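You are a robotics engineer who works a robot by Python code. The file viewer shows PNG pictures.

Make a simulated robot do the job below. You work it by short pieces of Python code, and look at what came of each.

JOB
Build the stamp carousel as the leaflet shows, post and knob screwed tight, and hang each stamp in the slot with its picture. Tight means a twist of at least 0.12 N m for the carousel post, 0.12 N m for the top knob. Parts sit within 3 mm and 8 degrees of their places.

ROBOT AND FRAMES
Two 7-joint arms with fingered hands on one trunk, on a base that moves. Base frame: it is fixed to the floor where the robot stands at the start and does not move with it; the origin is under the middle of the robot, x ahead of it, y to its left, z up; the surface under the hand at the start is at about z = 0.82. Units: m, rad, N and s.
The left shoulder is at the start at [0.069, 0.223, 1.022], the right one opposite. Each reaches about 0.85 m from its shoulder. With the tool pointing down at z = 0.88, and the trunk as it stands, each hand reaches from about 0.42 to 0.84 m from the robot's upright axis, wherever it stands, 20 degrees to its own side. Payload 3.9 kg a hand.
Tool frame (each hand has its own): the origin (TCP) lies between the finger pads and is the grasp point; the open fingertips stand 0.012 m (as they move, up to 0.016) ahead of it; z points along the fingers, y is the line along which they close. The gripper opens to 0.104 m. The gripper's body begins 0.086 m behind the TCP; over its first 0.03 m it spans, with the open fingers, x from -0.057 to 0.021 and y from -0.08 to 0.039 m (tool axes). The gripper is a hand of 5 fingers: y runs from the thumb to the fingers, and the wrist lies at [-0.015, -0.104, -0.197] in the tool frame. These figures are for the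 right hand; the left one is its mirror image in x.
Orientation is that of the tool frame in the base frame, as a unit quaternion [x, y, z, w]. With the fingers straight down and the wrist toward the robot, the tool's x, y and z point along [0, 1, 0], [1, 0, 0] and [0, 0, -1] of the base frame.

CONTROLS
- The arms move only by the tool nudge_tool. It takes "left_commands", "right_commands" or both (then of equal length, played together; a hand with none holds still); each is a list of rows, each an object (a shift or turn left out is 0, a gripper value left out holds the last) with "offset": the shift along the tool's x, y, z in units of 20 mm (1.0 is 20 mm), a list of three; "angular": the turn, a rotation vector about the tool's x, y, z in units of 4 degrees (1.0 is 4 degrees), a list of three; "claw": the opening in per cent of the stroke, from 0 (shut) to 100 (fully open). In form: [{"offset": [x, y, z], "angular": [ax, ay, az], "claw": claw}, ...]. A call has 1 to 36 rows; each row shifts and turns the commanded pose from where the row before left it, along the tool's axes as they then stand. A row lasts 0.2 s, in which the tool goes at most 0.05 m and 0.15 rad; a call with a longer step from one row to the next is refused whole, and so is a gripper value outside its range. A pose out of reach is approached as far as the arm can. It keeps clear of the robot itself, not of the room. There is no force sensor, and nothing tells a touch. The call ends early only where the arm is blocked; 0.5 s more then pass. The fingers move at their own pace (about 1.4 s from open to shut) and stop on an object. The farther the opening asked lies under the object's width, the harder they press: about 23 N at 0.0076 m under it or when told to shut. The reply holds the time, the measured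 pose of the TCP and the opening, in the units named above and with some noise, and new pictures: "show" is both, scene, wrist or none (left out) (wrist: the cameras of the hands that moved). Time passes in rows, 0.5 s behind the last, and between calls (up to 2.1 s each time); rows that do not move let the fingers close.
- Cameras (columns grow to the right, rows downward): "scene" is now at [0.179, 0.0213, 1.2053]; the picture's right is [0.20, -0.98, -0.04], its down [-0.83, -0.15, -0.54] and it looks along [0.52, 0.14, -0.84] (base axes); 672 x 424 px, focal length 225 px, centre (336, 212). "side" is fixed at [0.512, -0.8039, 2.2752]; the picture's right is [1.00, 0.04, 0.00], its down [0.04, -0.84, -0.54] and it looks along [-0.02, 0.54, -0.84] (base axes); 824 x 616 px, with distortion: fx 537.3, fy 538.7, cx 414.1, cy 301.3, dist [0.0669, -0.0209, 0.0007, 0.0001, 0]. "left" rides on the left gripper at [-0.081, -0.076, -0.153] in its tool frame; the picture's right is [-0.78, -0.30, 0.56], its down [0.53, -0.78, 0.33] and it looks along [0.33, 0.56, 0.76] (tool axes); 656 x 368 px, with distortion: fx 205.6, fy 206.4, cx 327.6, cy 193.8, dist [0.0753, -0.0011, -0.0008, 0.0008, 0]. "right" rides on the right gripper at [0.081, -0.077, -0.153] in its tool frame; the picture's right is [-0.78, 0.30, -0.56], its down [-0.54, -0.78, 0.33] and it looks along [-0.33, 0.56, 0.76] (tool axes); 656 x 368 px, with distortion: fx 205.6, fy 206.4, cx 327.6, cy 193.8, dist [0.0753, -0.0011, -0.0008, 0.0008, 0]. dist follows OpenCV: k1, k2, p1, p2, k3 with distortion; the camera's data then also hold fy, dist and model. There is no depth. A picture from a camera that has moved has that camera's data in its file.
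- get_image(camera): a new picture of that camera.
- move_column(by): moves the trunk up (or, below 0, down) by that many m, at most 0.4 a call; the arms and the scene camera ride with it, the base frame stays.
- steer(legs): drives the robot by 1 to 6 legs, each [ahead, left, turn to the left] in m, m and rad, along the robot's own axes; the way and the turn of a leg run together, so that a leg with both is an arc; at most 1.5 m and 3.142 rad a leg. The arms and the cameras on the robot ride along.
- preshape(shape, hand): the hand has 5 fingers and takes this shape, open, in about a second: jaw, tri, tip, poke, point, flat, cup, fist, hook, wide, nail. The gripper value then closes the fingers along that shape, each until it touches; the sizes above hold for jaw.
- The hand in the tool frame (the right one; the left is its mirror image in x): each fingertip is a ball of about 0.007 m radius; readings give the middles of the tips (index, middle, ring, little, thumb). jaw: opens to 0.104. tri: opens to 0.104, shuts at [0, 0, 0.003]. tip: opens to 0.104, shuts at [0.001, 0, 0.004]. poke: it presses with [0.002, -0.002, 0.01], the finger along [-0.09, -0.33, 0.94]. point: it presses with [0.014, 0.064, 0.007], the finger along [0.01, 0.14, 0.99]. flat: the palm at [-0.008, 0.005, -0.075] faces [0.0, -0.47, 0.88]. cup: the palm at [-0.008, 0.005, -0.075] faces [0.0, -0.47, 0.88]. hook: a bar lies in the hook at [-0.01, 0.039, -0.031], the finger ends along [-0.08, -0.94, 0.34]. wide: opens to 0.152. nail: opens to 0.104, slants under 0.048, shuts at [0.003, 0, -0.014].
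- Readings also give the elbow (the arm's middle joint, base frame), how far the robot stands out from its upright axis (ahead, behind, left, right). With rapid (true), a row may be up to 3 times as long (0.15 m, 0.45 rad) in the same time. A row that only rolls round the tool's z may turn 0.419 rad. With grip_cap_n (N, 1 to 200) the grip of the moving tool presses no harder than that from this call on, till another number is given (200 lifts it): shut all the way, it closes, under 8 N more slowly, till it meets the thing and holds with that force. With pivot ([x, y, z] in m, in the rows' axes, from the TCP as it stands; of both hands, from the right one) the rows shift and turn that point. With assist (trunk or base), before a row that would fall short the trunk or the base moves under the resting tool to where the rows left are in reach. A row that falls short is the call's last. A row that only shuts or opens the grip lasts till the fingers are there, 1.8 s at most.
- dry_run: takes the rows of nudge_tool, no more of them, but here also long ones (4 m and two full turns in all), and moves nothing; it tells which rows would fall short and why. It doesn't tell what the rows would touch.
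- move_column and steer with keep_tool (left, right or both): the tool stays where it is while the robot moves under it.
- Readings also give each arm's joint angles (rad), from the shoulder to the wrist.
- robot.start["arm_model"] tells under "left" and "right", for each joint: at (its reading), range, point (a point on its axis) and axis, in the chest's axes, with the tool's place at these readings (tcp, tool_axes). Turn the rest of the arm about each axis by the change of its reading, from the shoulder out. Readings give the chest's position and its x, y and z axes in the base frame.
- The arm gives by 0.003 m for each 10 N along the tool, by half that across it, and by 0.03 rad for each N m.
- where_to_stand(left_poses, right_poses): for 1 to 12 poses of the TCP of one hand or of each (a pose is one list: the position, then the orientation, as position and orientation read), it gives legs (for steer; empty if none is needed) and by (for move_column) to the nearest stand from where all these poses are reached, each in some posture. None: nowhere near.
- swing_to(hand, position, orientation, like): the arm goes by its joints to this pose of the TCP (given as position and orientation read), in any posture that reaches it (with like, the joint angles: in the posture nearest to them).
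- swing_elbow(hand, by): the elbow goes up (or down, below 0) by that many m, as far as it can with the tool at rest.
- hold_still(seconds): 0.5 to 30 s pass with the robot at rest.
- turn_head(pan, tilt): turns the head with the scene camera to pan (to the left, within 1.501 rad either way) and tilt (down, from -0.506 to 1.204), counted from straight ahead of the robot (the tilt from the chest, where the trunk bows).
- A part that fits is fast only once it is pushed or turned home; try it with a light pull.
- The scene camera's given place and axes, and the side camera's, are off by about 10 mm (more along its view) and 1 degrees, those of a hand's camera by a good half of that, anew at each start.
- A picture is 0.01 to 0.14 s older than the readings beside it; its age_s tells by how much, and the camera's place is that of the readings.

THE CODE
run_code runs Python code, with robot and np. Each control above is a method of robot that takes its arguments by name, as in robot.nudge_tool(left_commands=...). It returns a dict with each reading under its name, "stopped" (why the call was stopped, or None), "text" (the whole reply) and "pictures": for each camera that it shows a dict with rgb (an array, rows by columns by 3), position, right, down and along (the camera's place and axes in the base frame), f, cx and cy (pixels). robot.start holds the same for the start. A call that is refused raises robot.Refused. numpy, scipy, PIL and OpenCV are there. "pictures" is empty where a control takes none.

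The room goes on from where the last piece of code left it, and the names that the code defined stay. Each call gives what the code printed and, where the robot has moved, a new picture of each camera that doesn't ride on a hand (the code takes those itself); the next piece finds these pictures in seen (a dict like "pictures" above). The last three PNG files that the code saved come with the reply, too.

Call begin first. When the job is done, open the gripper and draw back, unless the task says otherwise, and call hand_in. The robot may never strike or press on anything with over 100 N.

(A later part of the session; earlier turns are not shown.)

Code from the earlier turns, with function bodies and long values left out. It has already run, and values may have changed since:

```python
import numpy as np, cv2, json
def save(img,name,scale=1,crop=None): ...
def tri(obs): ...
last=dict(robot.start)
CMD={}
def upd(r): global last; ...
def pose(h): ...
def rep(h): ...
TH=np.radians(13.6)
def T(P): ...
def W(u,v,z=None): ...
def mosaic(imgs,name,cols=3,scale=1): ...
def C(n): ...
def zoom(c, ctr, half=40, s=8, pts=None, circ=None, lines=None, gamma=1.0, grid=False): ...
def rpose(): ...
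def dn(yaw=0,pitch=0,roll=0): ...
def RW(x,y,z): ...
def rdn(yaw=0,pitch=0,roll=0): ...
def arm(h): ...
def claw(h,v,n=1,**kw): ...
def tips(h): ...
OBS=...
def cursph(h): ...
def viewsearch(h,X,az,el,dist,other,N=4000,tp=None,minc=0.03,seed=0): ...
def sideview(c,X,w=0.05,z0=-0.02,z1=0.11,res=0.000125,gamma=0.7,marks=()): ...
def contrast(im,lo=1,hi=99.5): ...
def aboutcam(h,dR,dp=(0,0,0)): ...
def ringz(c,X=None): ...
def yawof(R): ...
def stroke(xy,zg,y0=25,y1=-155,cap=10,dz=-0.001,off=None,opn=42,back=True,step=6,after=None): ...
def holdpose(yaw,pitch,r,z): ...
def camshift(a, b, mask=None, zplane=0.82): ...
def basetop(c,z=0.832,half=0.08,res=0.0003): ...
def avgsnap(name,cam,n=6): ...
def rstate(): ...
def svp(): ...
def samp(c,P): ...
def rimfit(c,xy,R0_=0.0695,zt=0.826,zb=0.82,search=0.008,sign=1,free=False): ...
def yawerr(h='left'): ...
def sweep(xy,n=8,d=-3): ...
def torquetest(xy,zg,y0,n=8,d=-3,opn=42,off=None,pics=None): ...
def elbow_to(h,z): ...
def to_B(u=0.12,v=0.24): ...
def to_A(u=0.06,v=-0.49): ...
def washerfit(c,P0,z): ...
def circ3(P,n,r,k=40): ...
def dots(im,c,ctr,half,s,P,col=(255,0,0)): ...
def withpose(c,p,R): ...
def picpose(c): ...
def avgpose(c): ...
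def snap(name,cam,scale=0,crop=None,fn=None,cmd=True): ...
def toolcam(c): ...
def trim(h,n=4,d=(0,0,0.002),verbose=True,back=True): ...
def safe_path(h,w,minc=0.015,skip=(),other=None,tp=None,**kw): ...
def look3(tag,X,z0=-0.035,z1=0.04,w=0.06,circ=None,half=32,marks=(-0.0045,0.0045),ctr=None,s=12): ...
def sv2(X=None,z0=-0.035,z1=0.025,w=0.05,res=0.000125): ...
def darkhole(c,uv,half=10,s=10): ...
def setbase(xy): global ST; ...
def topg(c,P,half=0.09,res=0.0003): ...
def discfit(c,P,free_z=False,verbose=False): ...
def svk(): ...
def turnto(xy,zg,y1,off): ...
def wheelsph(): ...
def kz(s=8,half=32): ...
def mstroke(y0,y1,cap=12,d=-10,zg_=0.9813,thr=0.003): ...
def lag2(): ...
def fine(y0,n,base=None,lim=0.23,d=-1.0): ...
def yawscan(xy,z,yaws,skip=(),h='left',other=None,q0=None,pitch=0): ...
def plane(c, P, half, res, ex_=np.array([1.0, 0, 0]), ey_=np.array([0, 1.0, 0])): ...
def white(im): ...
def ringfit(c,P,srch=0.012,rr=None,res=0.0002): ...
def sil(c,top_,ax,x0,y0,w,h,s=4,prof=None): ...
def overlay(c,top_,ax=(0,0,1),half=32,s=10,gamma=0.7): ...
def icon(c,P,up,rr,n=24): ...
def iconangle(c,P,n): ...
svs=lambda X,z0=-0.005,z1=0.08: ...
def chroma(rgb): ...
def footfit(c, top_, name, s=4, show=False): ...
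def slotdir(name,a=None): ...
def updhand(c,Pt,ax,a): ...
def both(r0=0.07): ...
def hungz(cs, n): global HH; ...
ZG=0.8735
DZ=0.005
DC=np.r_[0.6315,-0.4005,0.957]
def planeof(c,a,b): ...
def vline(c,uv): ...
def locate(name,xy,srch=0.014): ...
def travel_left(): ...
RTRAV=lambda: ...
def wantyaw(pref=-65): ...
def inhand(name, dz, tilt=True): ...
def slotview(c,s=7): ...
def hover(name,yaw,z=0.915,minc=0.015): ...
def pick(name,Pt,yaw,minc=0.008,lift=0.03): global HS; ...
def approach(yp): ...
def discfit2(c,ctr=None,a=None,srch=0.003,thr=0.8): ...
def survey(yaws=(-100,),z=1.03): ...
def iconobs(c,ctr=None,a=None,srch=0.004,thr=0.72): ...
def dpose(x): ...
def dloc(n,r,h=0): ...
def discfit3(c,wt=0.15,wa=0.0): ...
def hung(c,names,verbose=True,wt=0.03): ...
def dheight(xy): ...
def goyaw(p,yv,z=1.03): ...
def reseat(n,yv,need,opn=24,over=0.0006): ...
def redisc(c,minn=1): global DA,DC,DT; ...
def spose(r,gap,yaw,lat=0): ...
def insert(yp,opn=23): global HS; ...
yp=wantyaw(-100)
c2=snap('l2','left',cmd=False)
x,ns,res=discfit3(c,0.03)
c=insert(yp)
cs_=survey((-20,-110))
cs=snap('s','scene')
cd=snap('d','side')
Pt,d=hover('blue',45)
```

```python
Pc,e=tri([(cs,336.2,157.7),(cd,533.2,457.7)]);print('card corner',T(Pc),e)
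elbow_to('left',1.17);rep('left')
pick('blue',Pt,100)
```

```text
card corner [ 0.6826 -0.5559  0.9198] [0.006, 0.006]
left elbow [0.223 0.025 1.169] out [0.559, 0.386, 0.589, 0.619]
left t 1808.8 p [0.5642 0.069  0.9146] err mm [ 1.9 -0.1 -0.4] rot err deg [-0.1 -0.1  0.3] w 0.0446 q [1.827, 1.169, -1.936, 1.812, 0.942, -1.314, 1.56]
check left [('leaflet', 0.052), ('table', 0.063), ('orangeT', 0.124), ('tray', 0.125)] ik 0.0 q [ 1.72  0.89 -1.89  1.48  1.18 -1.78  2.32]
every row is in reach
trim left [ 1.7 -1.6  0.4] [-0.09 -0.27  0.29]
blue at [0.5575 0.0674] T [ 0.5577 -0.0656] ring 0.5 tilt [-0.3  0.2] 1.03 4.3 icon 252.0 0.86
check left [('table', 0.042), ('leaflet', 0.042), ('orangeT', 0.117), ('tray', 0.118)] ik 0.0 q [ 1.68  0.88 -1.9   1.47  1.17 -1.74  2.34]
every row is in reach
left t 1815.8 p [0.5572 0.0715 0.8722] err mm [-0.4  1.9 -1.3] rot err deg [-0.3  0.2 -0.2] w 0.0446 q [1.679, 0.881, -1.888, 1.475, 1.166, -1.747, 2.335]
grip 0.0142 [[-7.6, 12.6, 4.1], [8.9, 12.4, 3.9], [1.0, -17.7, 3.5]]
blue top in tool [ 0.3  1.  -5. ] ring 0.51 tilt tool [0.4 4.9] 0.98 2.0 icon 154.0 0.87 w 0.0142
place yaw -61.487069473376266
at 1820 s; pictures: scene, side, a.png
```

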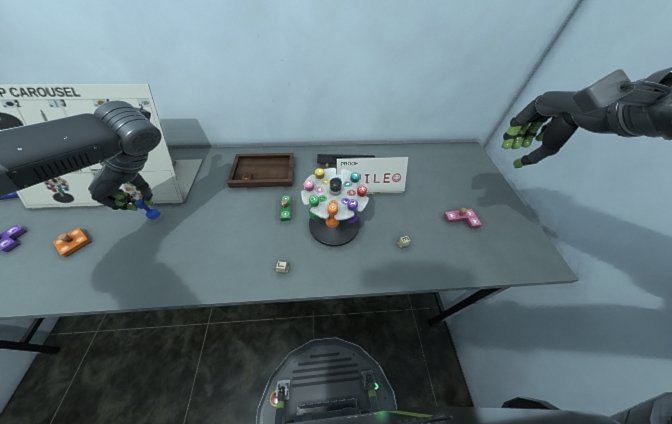

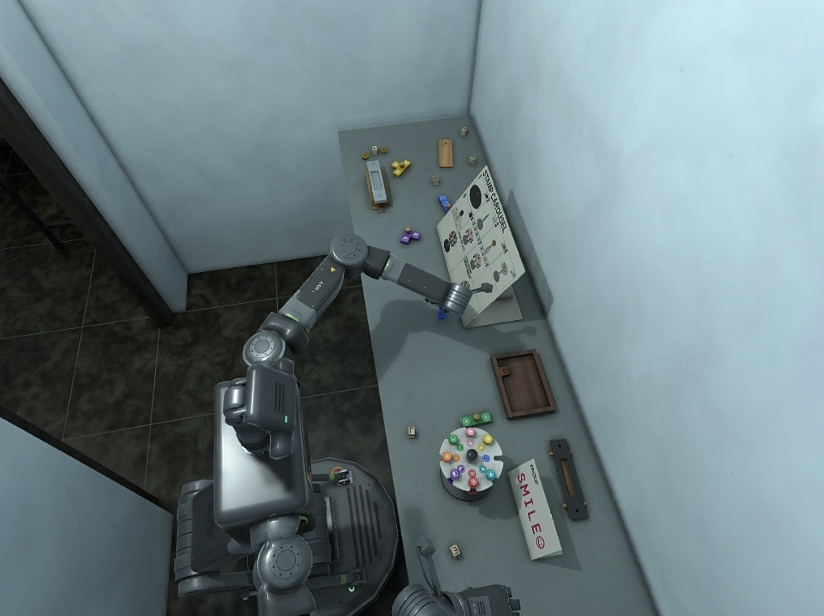

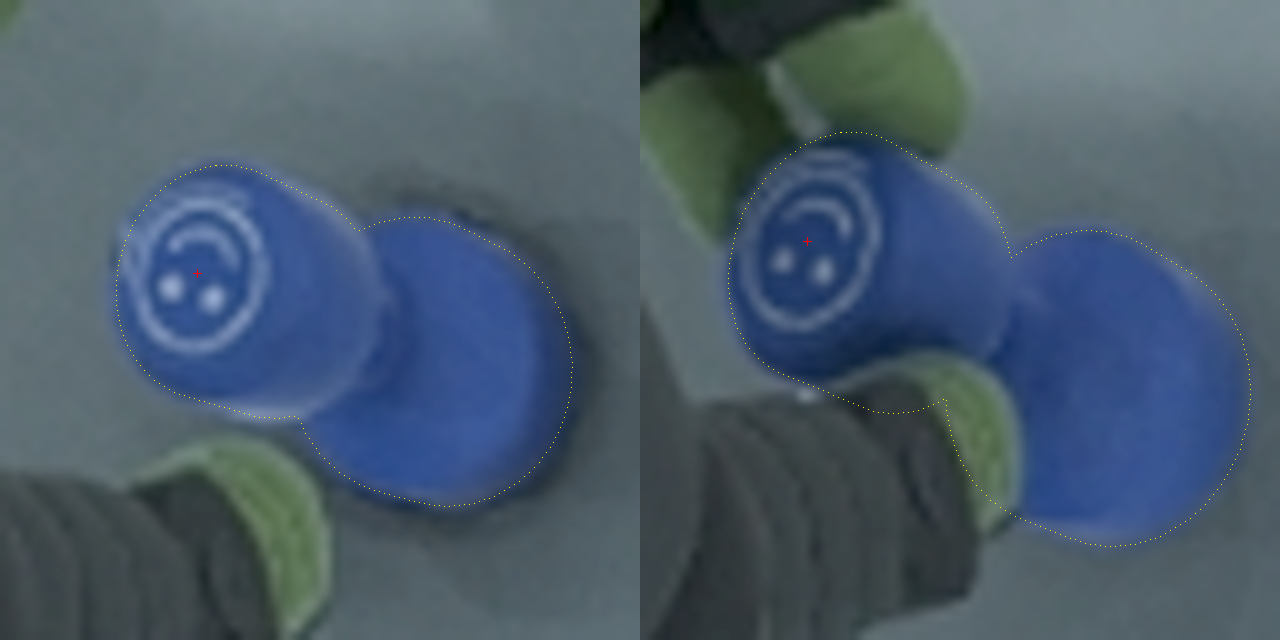

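```python
p,R=CMD['left']
safe_path('left',[(W(0.53,-0.10,0.95),dn(80)),(W(0.51,-0.16,1.0),dn(40)),(W(0.51,-0.25,1.06),dn(0))],minc=0.015,step=0.02,astep=0.1)
c,HS,im=inhand('blue',DZ)
for k in ('card1','card2','card3'): OBS[k]=(0.68,OBS[k][1],0.04,0.922)
yp=wantyaw(-60);print(yp);c=approach(yp);c,HS,im=inhand('blue',DZ)
mosaic([slotview(c),im],'b.png',cols=2);save(c,'a.png',2)
```

```text
check left [('leaflet', 0.069), ('table', 0.078), ('tray', 0.142), ('orangeT', 0.145)] ik 0.0 q [ 2.06  1.1  -1.69  2.13  1.32 -1.35  1.06]
every row is in reach
left t 1824.3 p [ 0.5545 -0.123   1.06  ] err mm [0.  0.1 0. ] rot err deg [ 0.3  0.2 -0.1] w 0.0142 q [2.087, 1.087, -1.707, 2.131, 1.332, -1.36, 1.061]
blue top in tool [ 0.2  0.9 -5. ] ring 0.45 tilt tool [0.3 4.3] 0.978 0.9 icon 152.0 0.89 w 0.0142
-59.487069473376266
check left [('stud', 0.064), ('wheel', 0.077), ('card1', 0.172), ('gbar', 0.201)] ik 0.0 q [ 1.9   0.5  -1.57  1.78  1.63 -0.95  0.3 ]
every row is in reach
left t 1827.2 p [ 0.6301 -0.3854  1.0635] err mm [-0.1 -0.9 -1.5] rot err deg [0.1 0.3 0.1] w 0.0142 q [1.883, 0.499, -1.553, 1.782, 1.614, -0.963, 0.302]
trim left [-0.3  0.3 -2.1] [0.09 0.24 0.04]
disc [ 0.6321 -0.4022] -0.74 [0.3 0.7] ['teal', 'purple', 'green', 'pink'] 0.2
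   teal r 59.7 lat 0.3 turn -1 ring 0.40 match 0.94
   red r 60.1 lat 0.6 turn 3 ring 0.58 match 0.72
   purple r 59.2 lat -0.6 turn -5 ring 0.62 match 0.95
   orange r 59.5 lat 0.6 turn 4 ring 0.56 match 0.96
   green r 59.7 lat 0.7 turn -1 ring 0.68 match 0.96
   pink r 60.3 lat -0.6 turn -3 ring 0.26 match 0.97
disc [ 0.6321 -0.4022] -0.741 tilt [0.3 0.3] 4 0.12
check left [('card1', 0.04), ('card2', 0.071), ('base', 0.124), ('card3', 0.135)] ik 0.0001 q [ 1.68  0.28 -1.6   1.33  1.61 -0.84  0.  ]
every row is in reach
left t 1834.2 p [ 0.7375 -0.3973  0.9747] err mm [ 1.  -0.1  2.9] rot err deg [ 0.2 -0.1 -0. ] w 0.0142 q [1.681, 0.276, -1.6, 1.335, 1.604, -0.843, 0.014]
trim left [ 0.1 -0.1  1.7] [ 0.13 -0.15 -0.01]
disc [ 0.6317 -0.4023] -0.742 [0.2 0.4] ['teal', 'red', 'purple', 'yellow', 'blue'] 0.35
blue top in tool [ 0.2  1.  -5. ] ring 0.48 tilt tool [-0.2  3.9] 0.984 5.6 icon 154.0 0.89 w 0.0142
at 1837 s; pictures: scene, side, b.png, a.png
```

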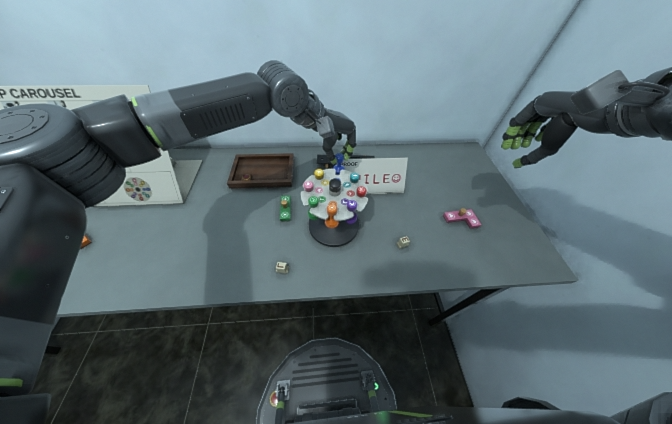

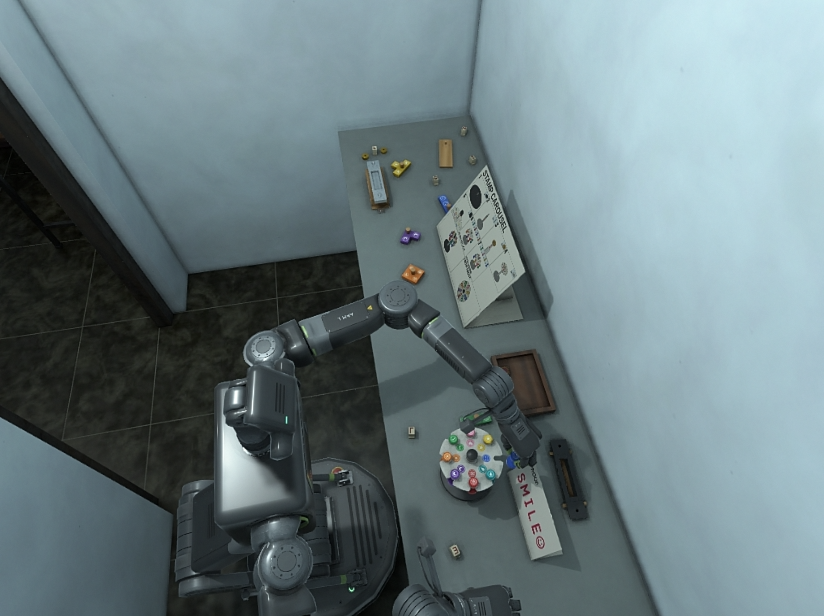

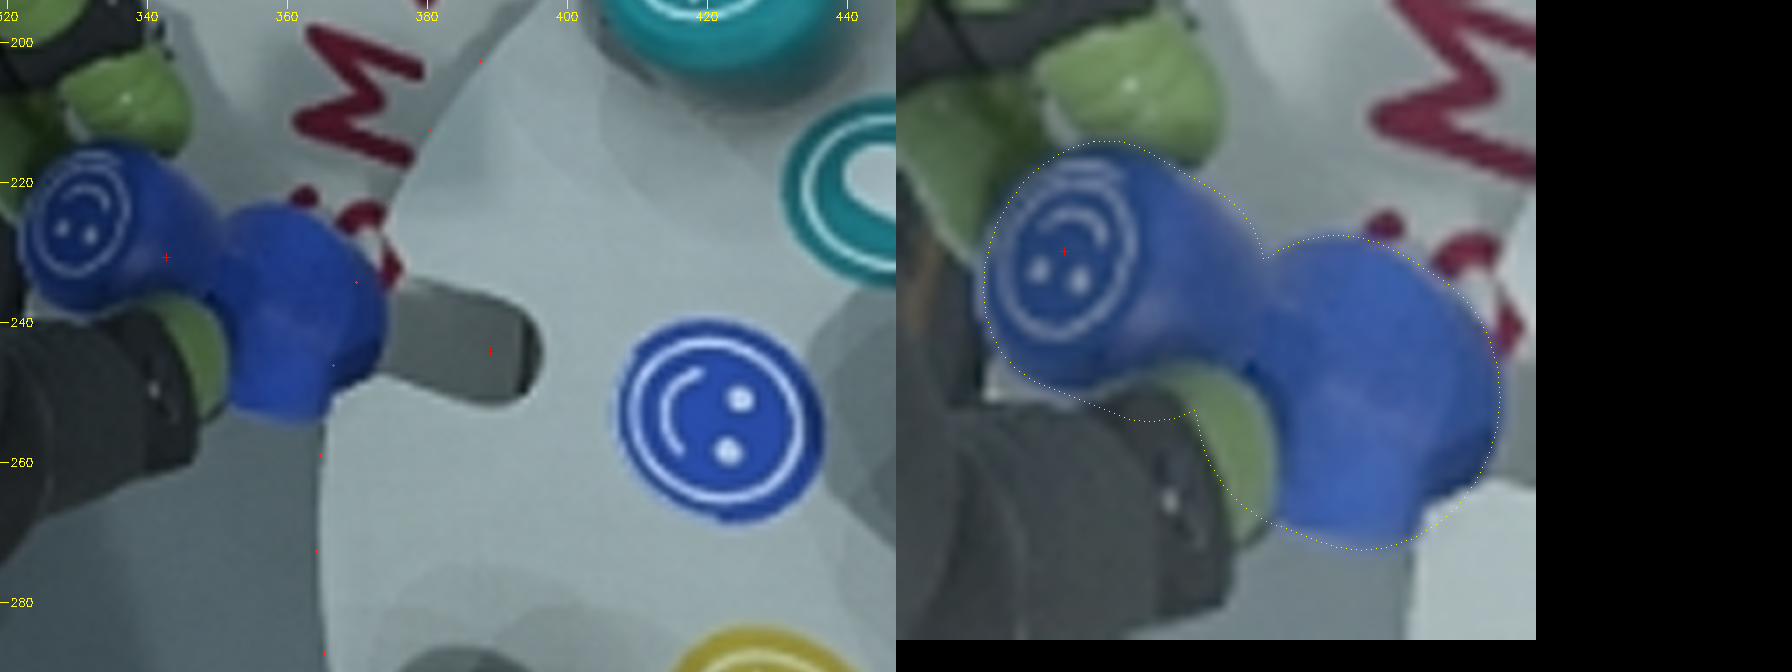

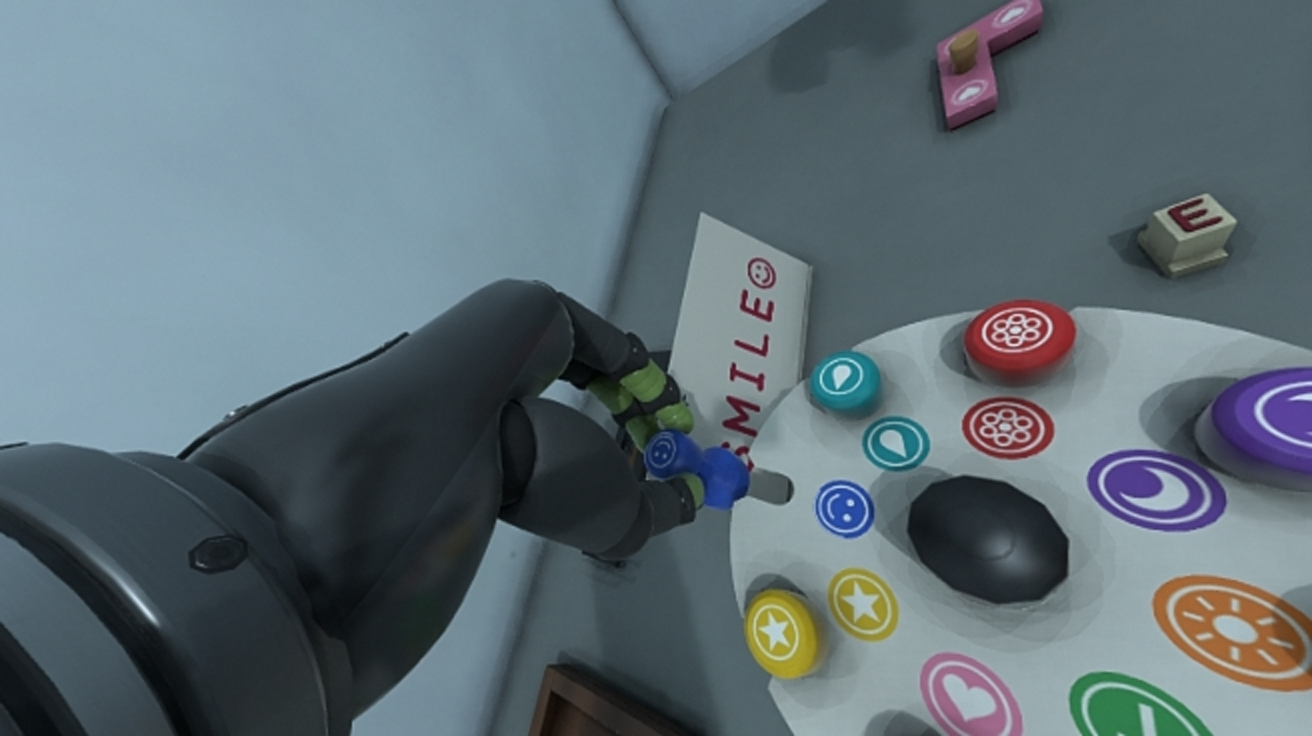

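```python
c=insert(yp,opn=22);cs_=survey((-20,-80,-140),z=1.04)
mosaic([zoom(k,DC,(80,80),6) for k in (cs_[0],cs_[2])],'b.png',cols=2)
```

```text
disc [ 0.6317 -0.4023] -0.742 [0.2 0.3] ['teal', 'red', 'purple', 'yellow', 'blue'] 0.3
disc [ 0.6309 -0.4023] -0.742 [ 0.1 -0.1] ['teal', 'red', 'purple', 'orange', 'green', 'pink', 'yellow', 'blue'] 0.29
left t 1840.0 p [ 0.6943 -0.3986  0.971 ] err mm [-1.4  0.6 -1.8] rot err deg [ 0.2 -0.1 -0. ] w 0.0142 q [1.707, 0.356, -1.635, 1.534, 1.534, -0.827, 0.171]
blue top in tool [ 0.2  1.  -5. ] ring 0.5 tilt tool [-0.2  3.9] 0 0 icon 152.0 0.89 w 0.0142
disc [ 0.6323 -0.4024] -0.741 [-0.  -0.7] ['teal', 'red', 'purple', 'orange', 'green', 'pink', 'yellow', 'blue'] 0.37
left t 1841.2 p [ 0.6909 -0.3991  0.9691] err mm [-0.5  0.4 -0.5] rot err deg [ 0.2 -0.1 -0. ] w 0.0141 q [1.705, 0.363, -1.639, 1.553, 1.52, -0.824, 0.188]
blue top in tool [ 0.3  1.  -5. ] ring 0.5 tilt tool [-0.2  3.9] 0 0 icon 154.0 0.89 w 0.0141
disc [ 0.6315 -0.4023] -0.742 [-0.1  0.5] ['teal', 'red', 'purple', 'orange', 'green', 'pink', 'yellow', 'blue'] 0.18
open [[-8.9, 16.9, 4.5], [8.5, 16.3, 4.9], [-0.3, -21.9, 2.8]] shift -0.8
disc [ 0.6329 -0.4026] -0.719 [-0.  -0.2] ['teal', 'red', 'purple', 'orange', 'green', 'pink', 'yellow', 'blue'] 0.2
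disc [ 0.6315 -0.402 ] -0.723 [0.1 0.6] ['teal', 'red', 'purple', 'orange', 'green', 'pink', 'yellow', 'blue'] 0.37
   teal r 59.4 lat 0.2 turn -4 ring 0.59 match 0.96
   red r 59.9 lat 0.3 turn 4 ring 0.79 match 0.90
   purple r 59.4 lat -0.5 turn -4 ring 0.66 match 0.98
   orange r 59.4 lat 1.1 turn 4 ring 0.56 match 0.97
   green r 59.5 lat 0.9 turn -2 ring 0.63 match 0.96
   yellow r 59.5 lat -0.2 turn 2 ring 0.23 match 0.80
   blue r 59.9 lat -0.9 turn -4 ring 0.39 match 0.83
disc [ 0.6315 -0.402 ] -0.722 tilt [0.1 0.8] 8 0.34
disc [ 0.6333 -0.4015] -0.719 [ 0.6 -0. ] ['teal', 'purple', 'orange', 'green', 'pink', 'yellow', 'blue'] 0.17
   teal r 60.0 lat 0.1 turn -2 ring 0.54 match 0.96
   red r 60.3 lat 0.6 turn 2 ring 0.65 match 0.78
   purple r 59.4 lat -0.3 turn -2 ring 0.67 match 0.95
   orange r 59.4 lat 0.7 turn 4 ring 0.58 match 0.96
   green r 59.8 lat 0.6 turn -2 ring 0.65 match 0.98
   pink r 60.3 lat -0.6 turn -2 ring 0.27 match 0.98
   yellow r 60.2 lat -0.1 turn 0 ring 0.37 match 0.97
   blue r 60.1 lat -0.7 turn 2 ring 0.34 match 0.63
disc [ 0.6333 -0.4015] -0.719 tilt [ 0.7 -0.1] 7 0.16
disc [ 0.6332 -0.4025] -0.718 [ 0.1 -0.2] ['teal', 'purple', 'orange', 'green', 'pink', 'yellow', 'blue'] 0.32
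   purple r 59.8 lat -0.1 turn -4 ring 0.56 match 0.93
   orange r 59.8 lat 1.3 turn 4 ring 0.39 match 0.92
   green r 59.9 lat 1.2 turn -2 ring 0.55 match 0.97
   yellow r 60.4 lat -0.3 turn 0 ring 0.47 match 0.99
   blue r 60.2 lat -1.4 turn -2 ring 0.53 match 0.88
disc [ 0.6332 -0.4025] -0.718 tilt [ 0.  -0.2] 7 0.32
at 1853 s; pictures: scene, side, a.png, b.png
```

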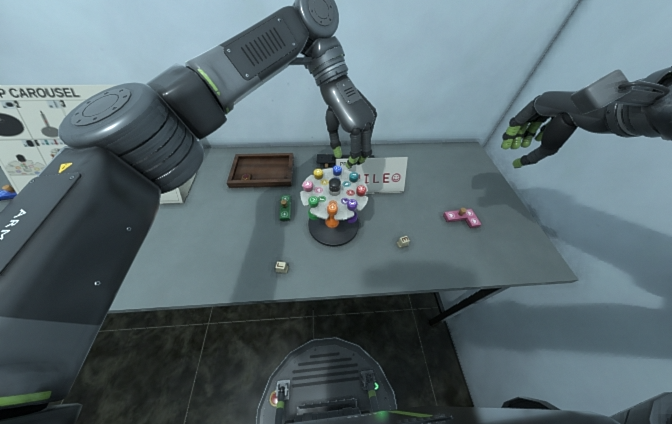

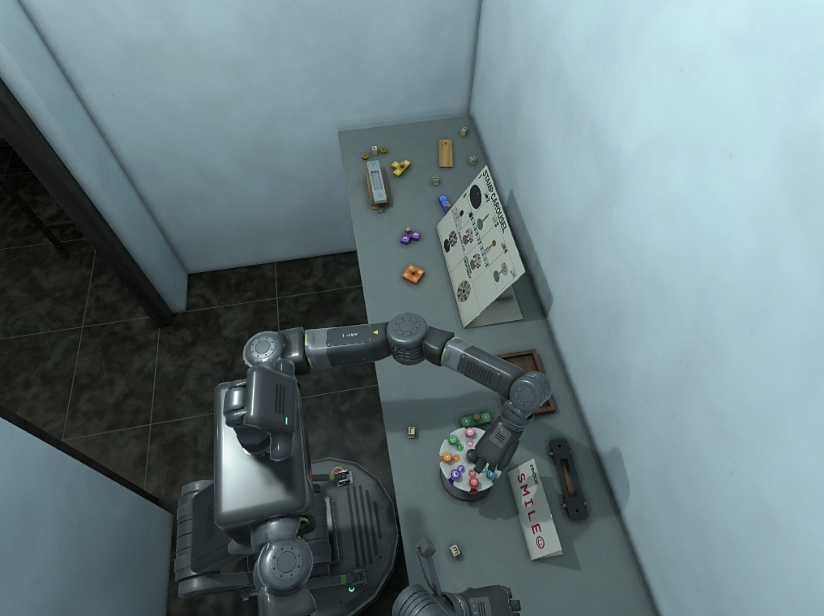

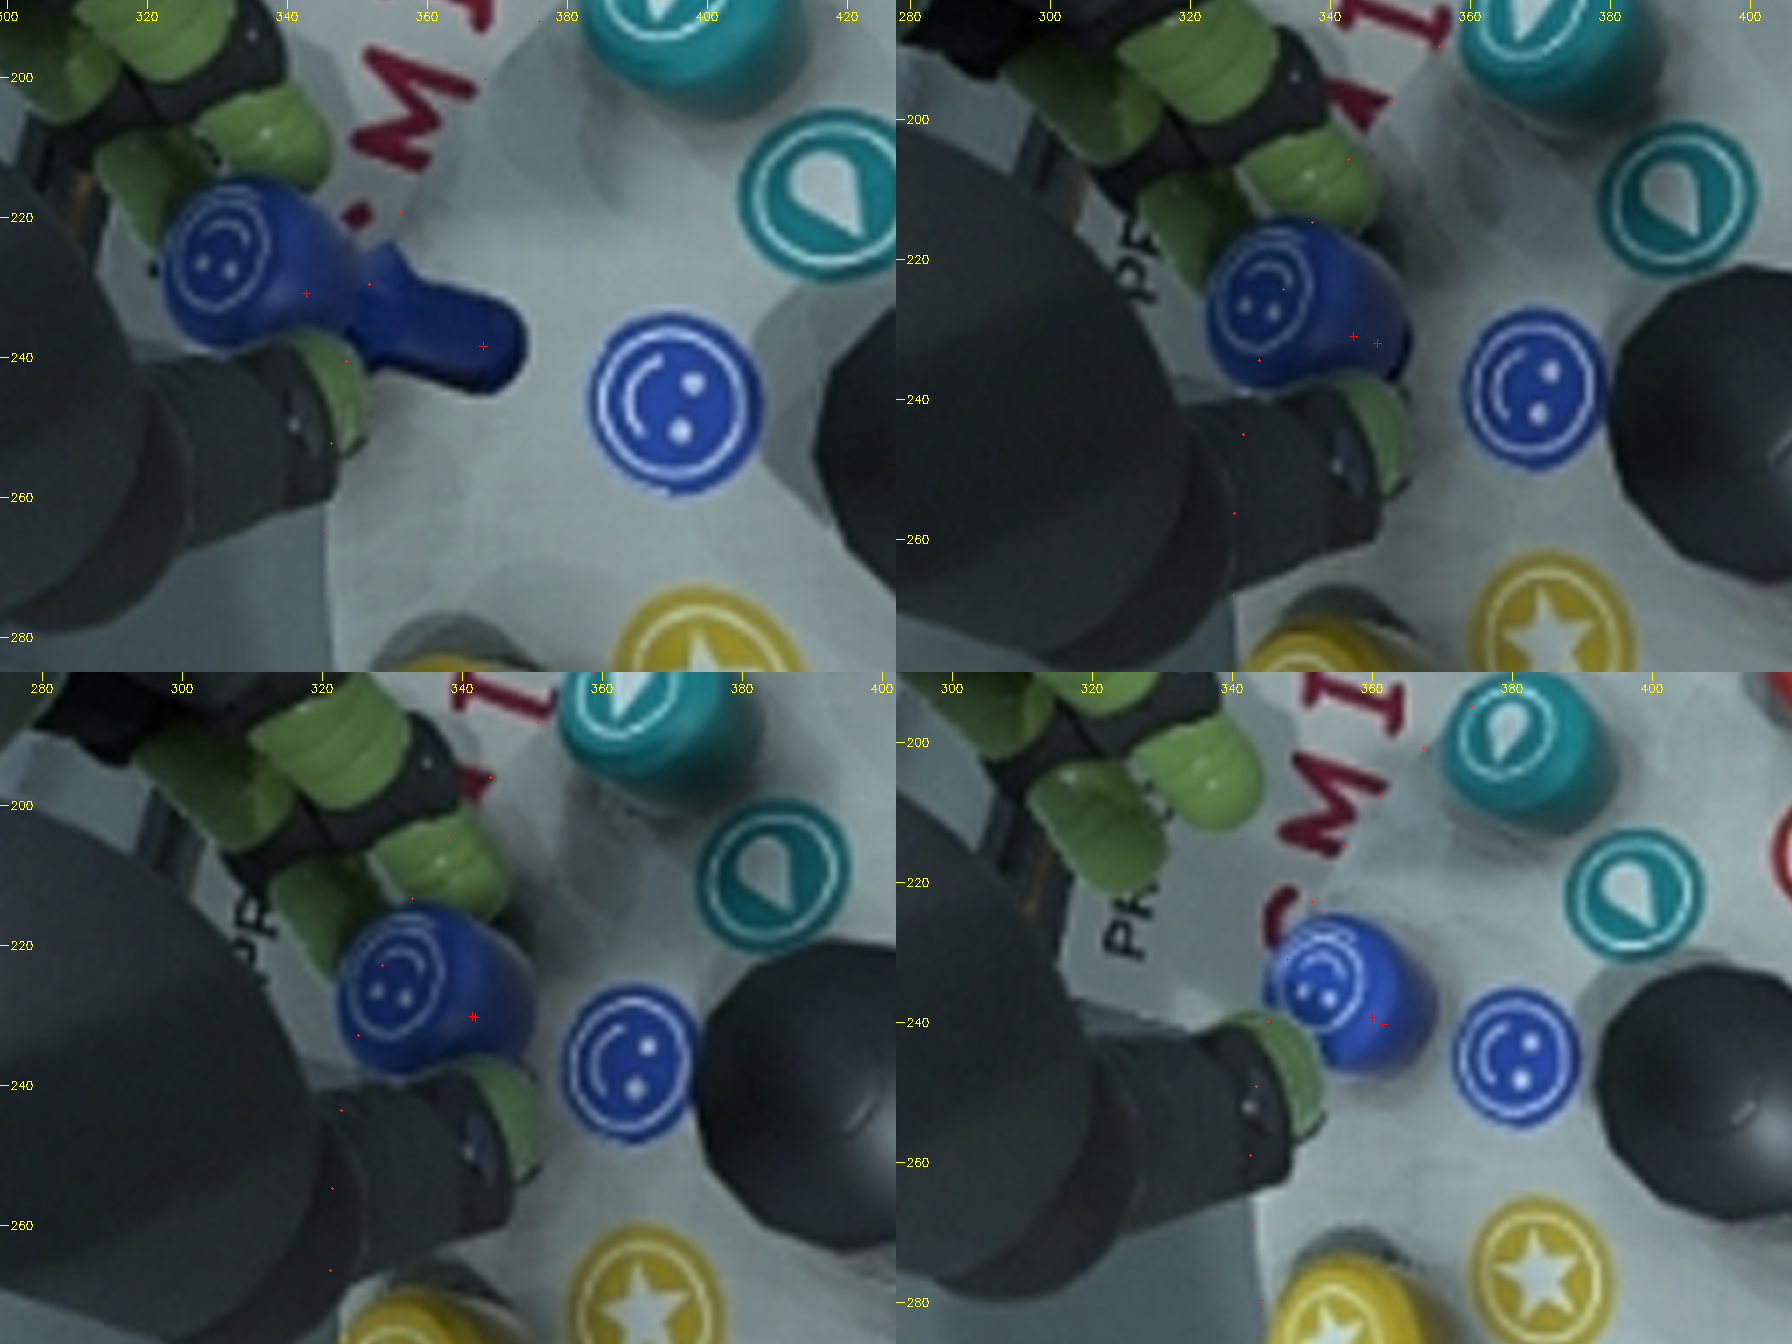

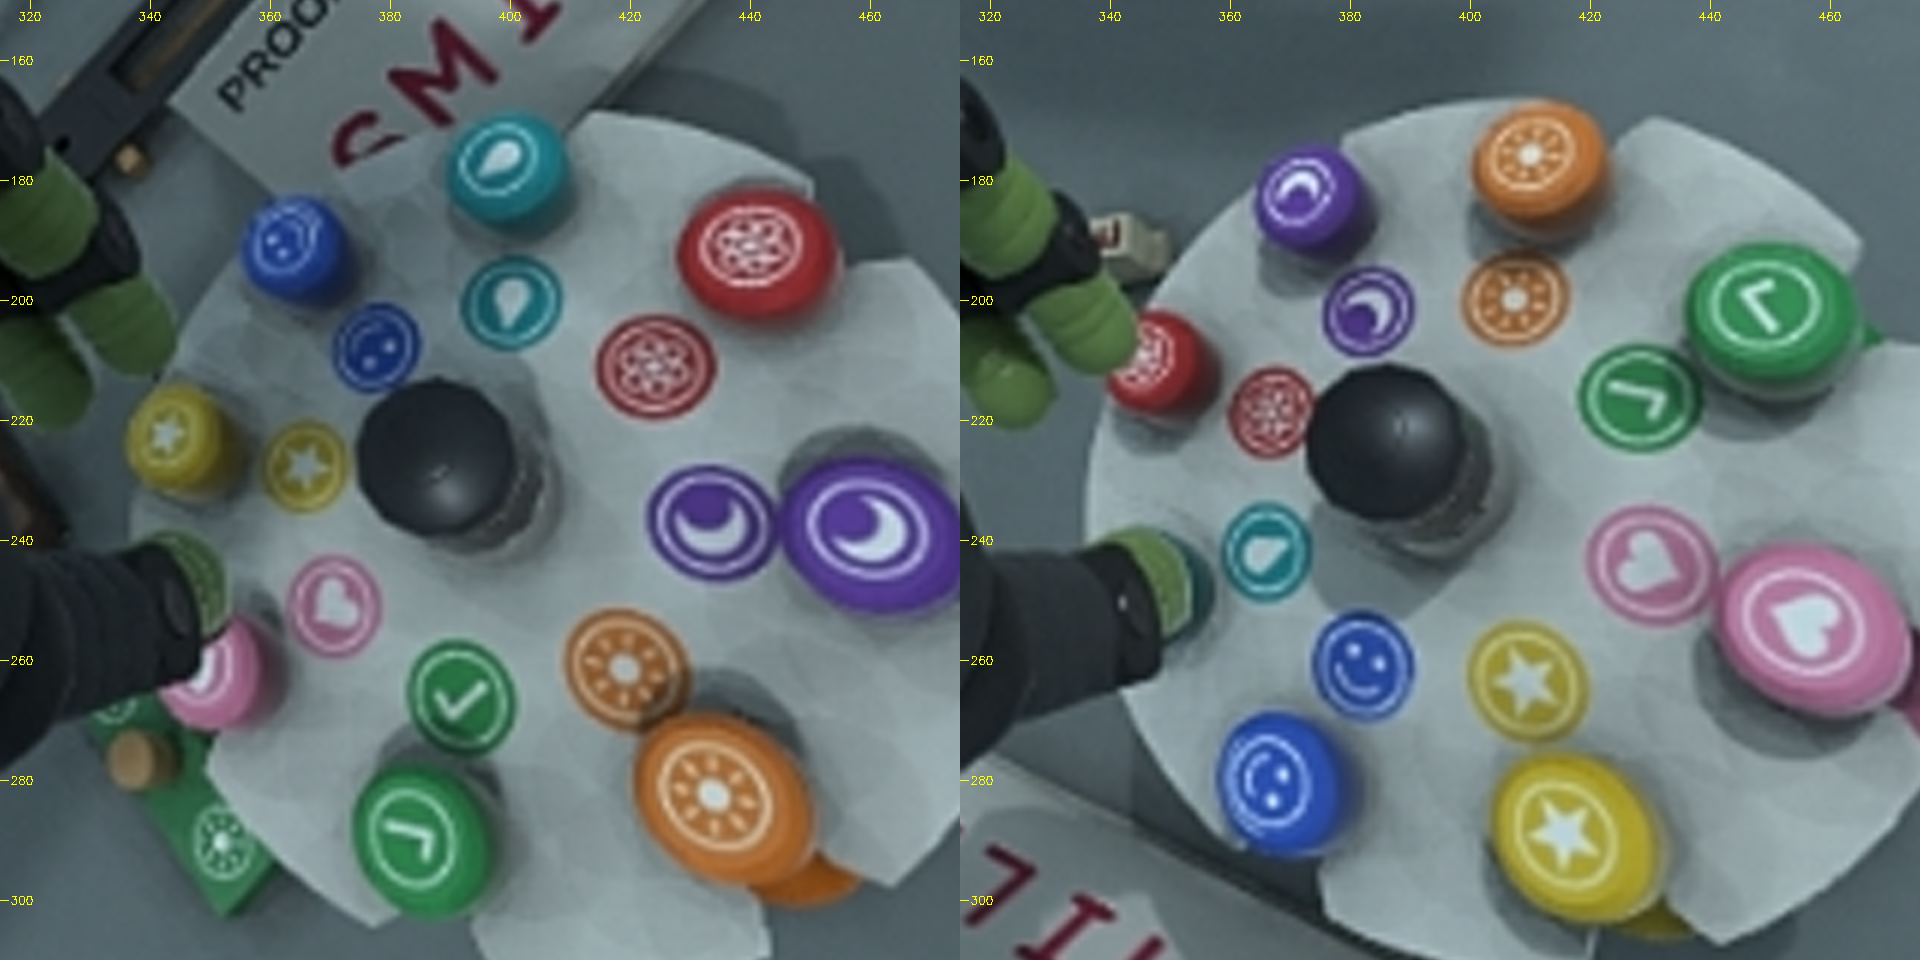

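```python
goyaw(DC,-60,1.06);travel_left()
setbase(DC[:2]);OBS['wheel']=OBS['wheel'][:3]+(0.976,)
for az in (150,165):
    print(az);o=viewsearch('left',np.r_[DC[:2],0.935],az,4,0.24,cursph('right'),N=3000,minc=0.04)
print(last['left_joint angles'])
```

```text
check left [('stud', 0.061), ('wheel', 0.075), ('card1', 0.17), ('other', 0.201)] ik 0.0 q [ 2.41  0.91 -2.04  2.08  1.45 -1.2   1.18]
every row is in reach
left t 1859.1 p [ 0.5706 -0.1591  1.0789] err mm [-1.   0.8 -1.1] rot err deg [-0.   0.2 -0.2] w 0.0209 q [2.367, 0.911, -2.004, 2.084, 1.438, -1.225, 1.178]
left elbow [ 0.321 -0.044  1.101] out [0.518, 0.387, 0.522, 0.619]
150
[ 0.516 -0.373  0.935] [-3. 56. -1.] [ 149.12    5.83    0.2  -211.64  -90.01] [('gbar', 0.065), ('wheel', 0.069)] [ 0.6  0.8 -1.2  2.3 -0.8 -1.2  1.5]
[ 0.517 -0.399  0.94 ] [-8. 58. -4.] [ 151.12    6.25    0.21 -164.05  -50.07] [('wheel', 0.042), ('gbar', 0.072)] [ 0.5  0.7 -1.1  2.3 -0.9 -1.1  1.5]
[ 0.511 -0.368  0.913] [-6. 49. -4.] [ 145.17    5.27    0.22 -183.67 -107.83] [('gbar', 0.051), ('dieL', 0.061)] [ 0.4  0.8 -1.   2.3 -0.7 -1.1  1.4]
165
[ 0.473 -0.38   0.935] [12. 56. -1.] [ 164.12    5.83    0.2  -211.64  -90.01] [('dieL', 0.063), ('table', 0.064)] [ 0.8  0.6 -1.6  2.3 -0.9 -1.9  1.5]
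[ 0.48  -0.405  0.94 ] [ 7. 58. -4.] [ 166.12    6.25    0.21 -164.05  -50.07] [('wheel', 0.042), ('table', 0.061)] [ 0.8  0.6 -1.6  2.3 -0.9 -1.7  1.5]
[ 0.467 -0.376  0.913] [ 9. 49. -4.] [ 160.17    5.27    0.22 -183.67 -107.83] [('dieL', 0.044), ('table', 0.067)] [ 0.7  0.7 -1.5  2.4 -0.8 -1.7  1.5]
[1.377, 0.787, -0.785, 2.082, 1.072, -1.883, 0.965]
at 1861 s; pictures: scene, side
```

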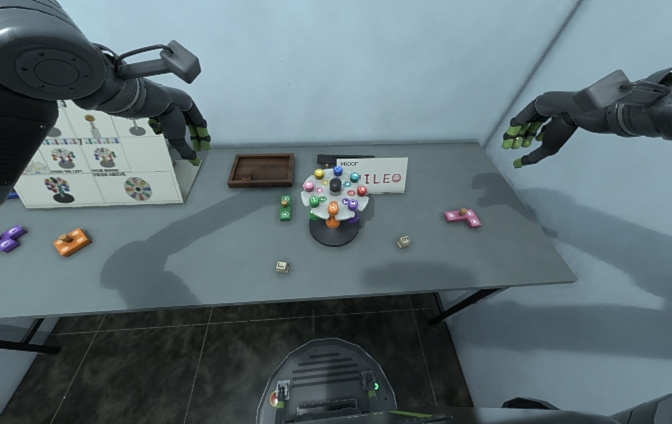

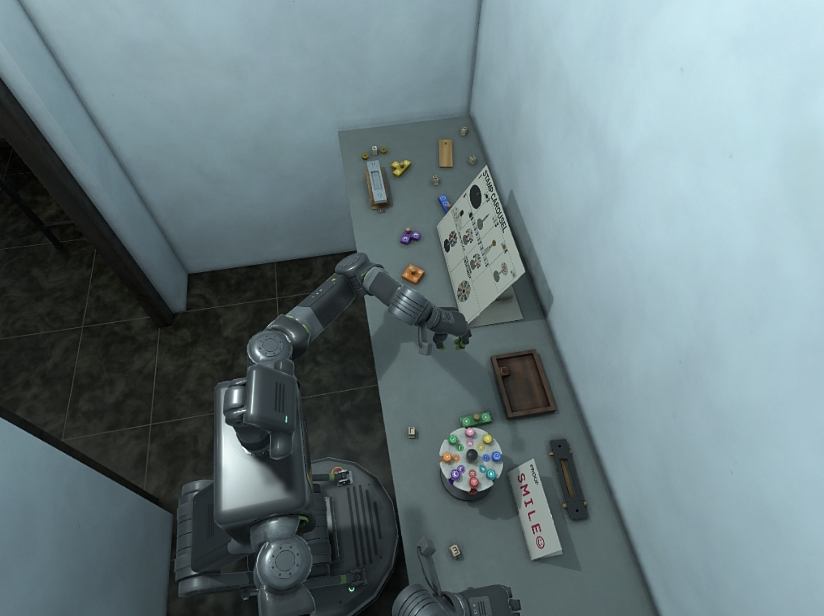

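```python
w=[(W(0.53,-0.29,1.02),dn(-25,25)),(W(0.54,-0.32,0.97),dn(-22,45)),(W(0.54,-0.34,0.945),dn(-22,55))]
safe_path('left',w,minc=0.04,step=0.02,astep=0.1);trim('left');arm('left')
c=snap('fin','left');save(c,'a.png',2)
save(contrast(sideview(c,np.r_[DC[:2],0.82],w=0.20,z0=-0.04,z1=0.19,res=0.0002)[0],0.3,99.7),'b.png')
```

```text
check left [('gbar', 0.07), ('table', 0.095), ('wheel', 0.1), ('dieL', 0.103)] ik 0.0 q [ 0.11  0.76 -0.43  2.24 -0.3  -0.43  0.98]
every row is in reach
left t 1864.2 p [ 0.6039 -0.2034  0.9442] err mm [-0.9  0.1 -0.8] rot err deg [-0.2 -0.2  0.1] w 0.0209 q [0.141, 0.785, -0.471, 2.239, -0.361, -0.449, 1.063]
trim left [-0.9 -0.2 -1.8] [-0.19 -0.05  0.08]
left elbow [ 0.119 -0.045  0.912] out [0.511, 0.388, 0.526, 0.619]
at 1867 s; pictures: scene, side, a.png, b.png
```

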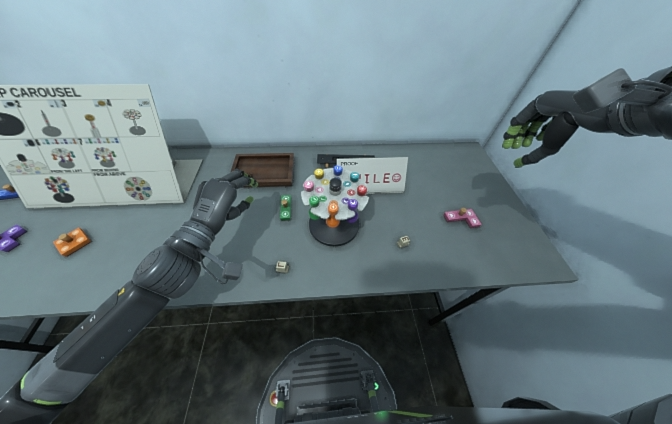

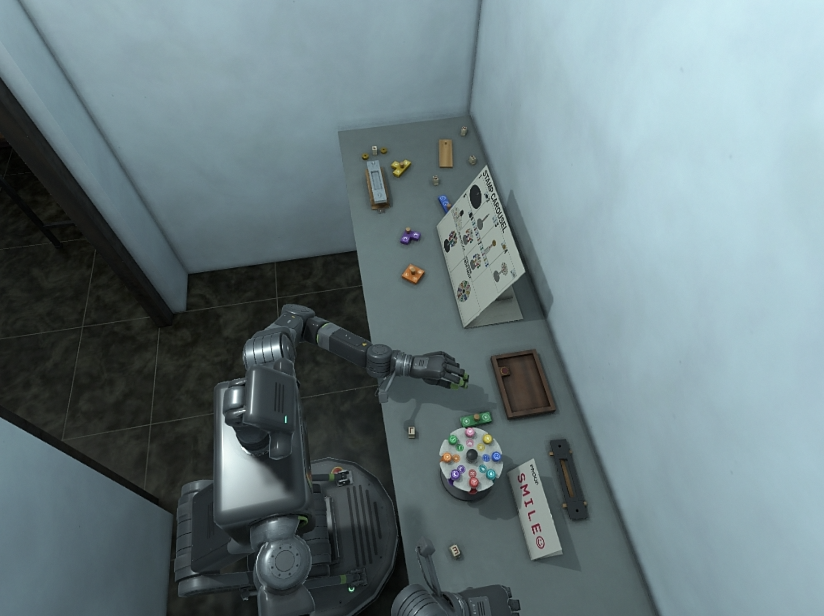

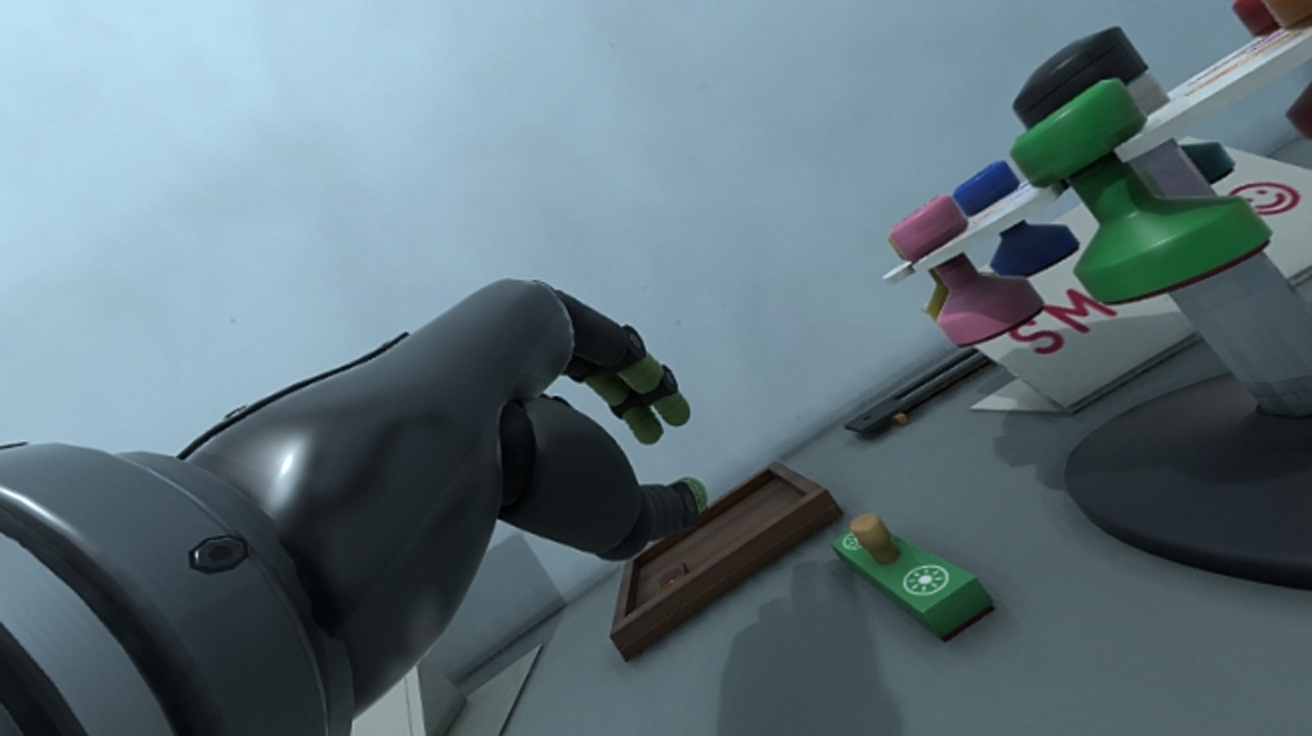

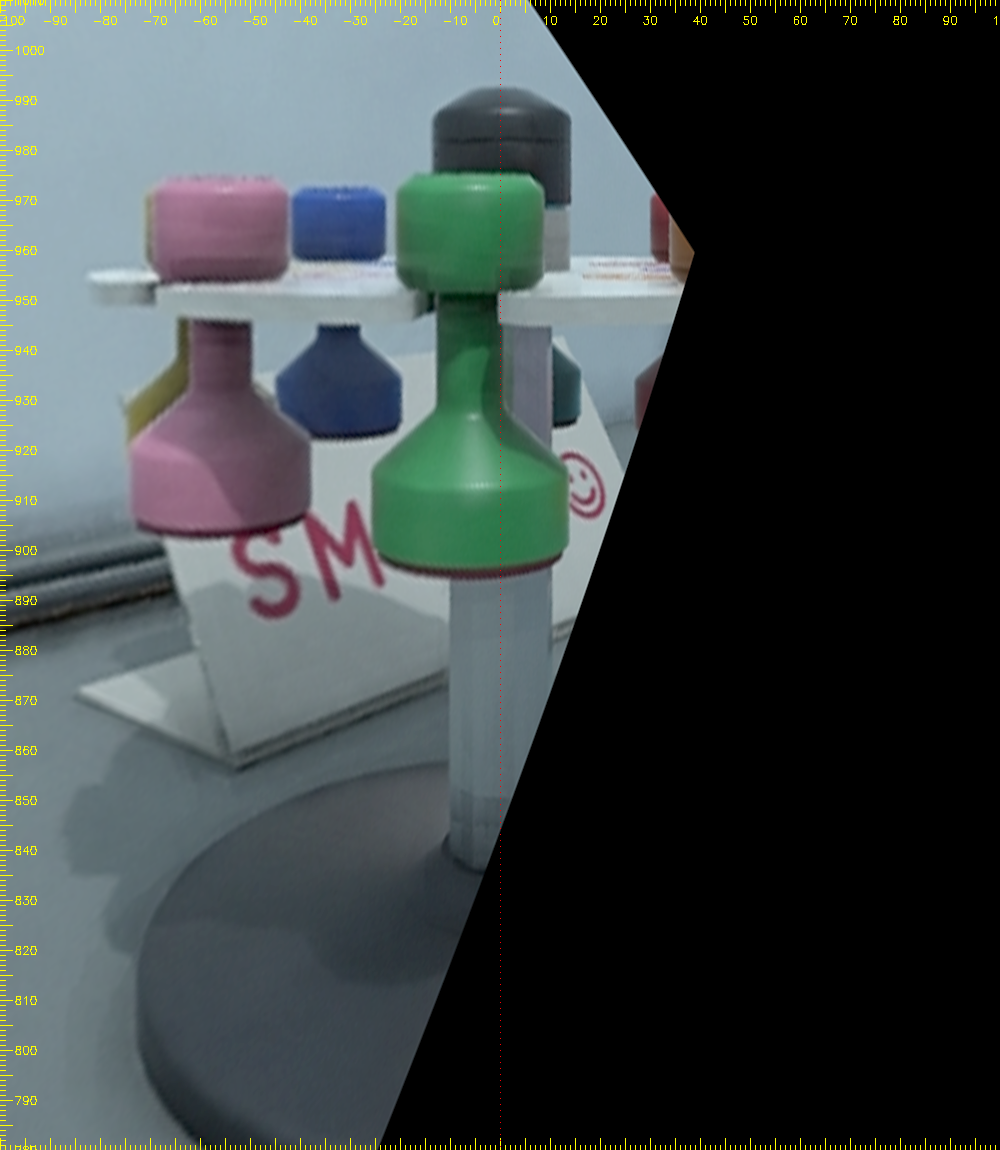

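```python
w=[(W(0.54,-0.32,0.97),dn(-22,45)),(W(0.53,-0.29,1.02),dn(-25,25)),(RW(0.46,0.20,1.08),rdn(0))]
safe_path('left',w,minc=0.04,step=0.02,astep=0.1);arm('left')
claw('left',100);claw('right',100)
upd(robot.hold_still(seconds=5))
c0=robot.start['pictures']['side']['rgb'];cd=snap('d','side');c1=cd['rgb']
save(np.concatenate([c0[100:616,330:620],c1[100:616,330:620]],1),'a.png',2.6)
cs=snap('s','scene');save(zoom(cs,(336,200),(70,55),8),'b.png')
print(last['left_gripper_width'],last['right_gripper_width'],T(pose('left')[0]),T(pose('right')[0]))
```

```text
check left [('gbar', 0.074), ('table', 0.101), ('wheel', 0.103), ('dieL', 0.11)] ik 0.0 q [ 1.41  0.81 -0.83  2.08  1.09 -1.85  0.98]
every row is in reach
left t 1869.9 p [ 0.5742 -0.1605  1.0803] err mm [ 2.6 -0.6  0.3] rot err deg [ 0.3 -0.1 -0.2] w 0.0209 q [1.459, 0.819, -0.876, 2.079, 1.115, -1.841, 0.998]
left elbow [ 0.316 -0.037  1.118] out [0.518, 0.388, 0.527, 0.62]
0.1009 0.1017 [ 0.5203 -0.2908  1.08  ] [ 0.4627 -0.8446  1.1006]
at 1878 s; pictures: scene, side, a.png, b.png
```

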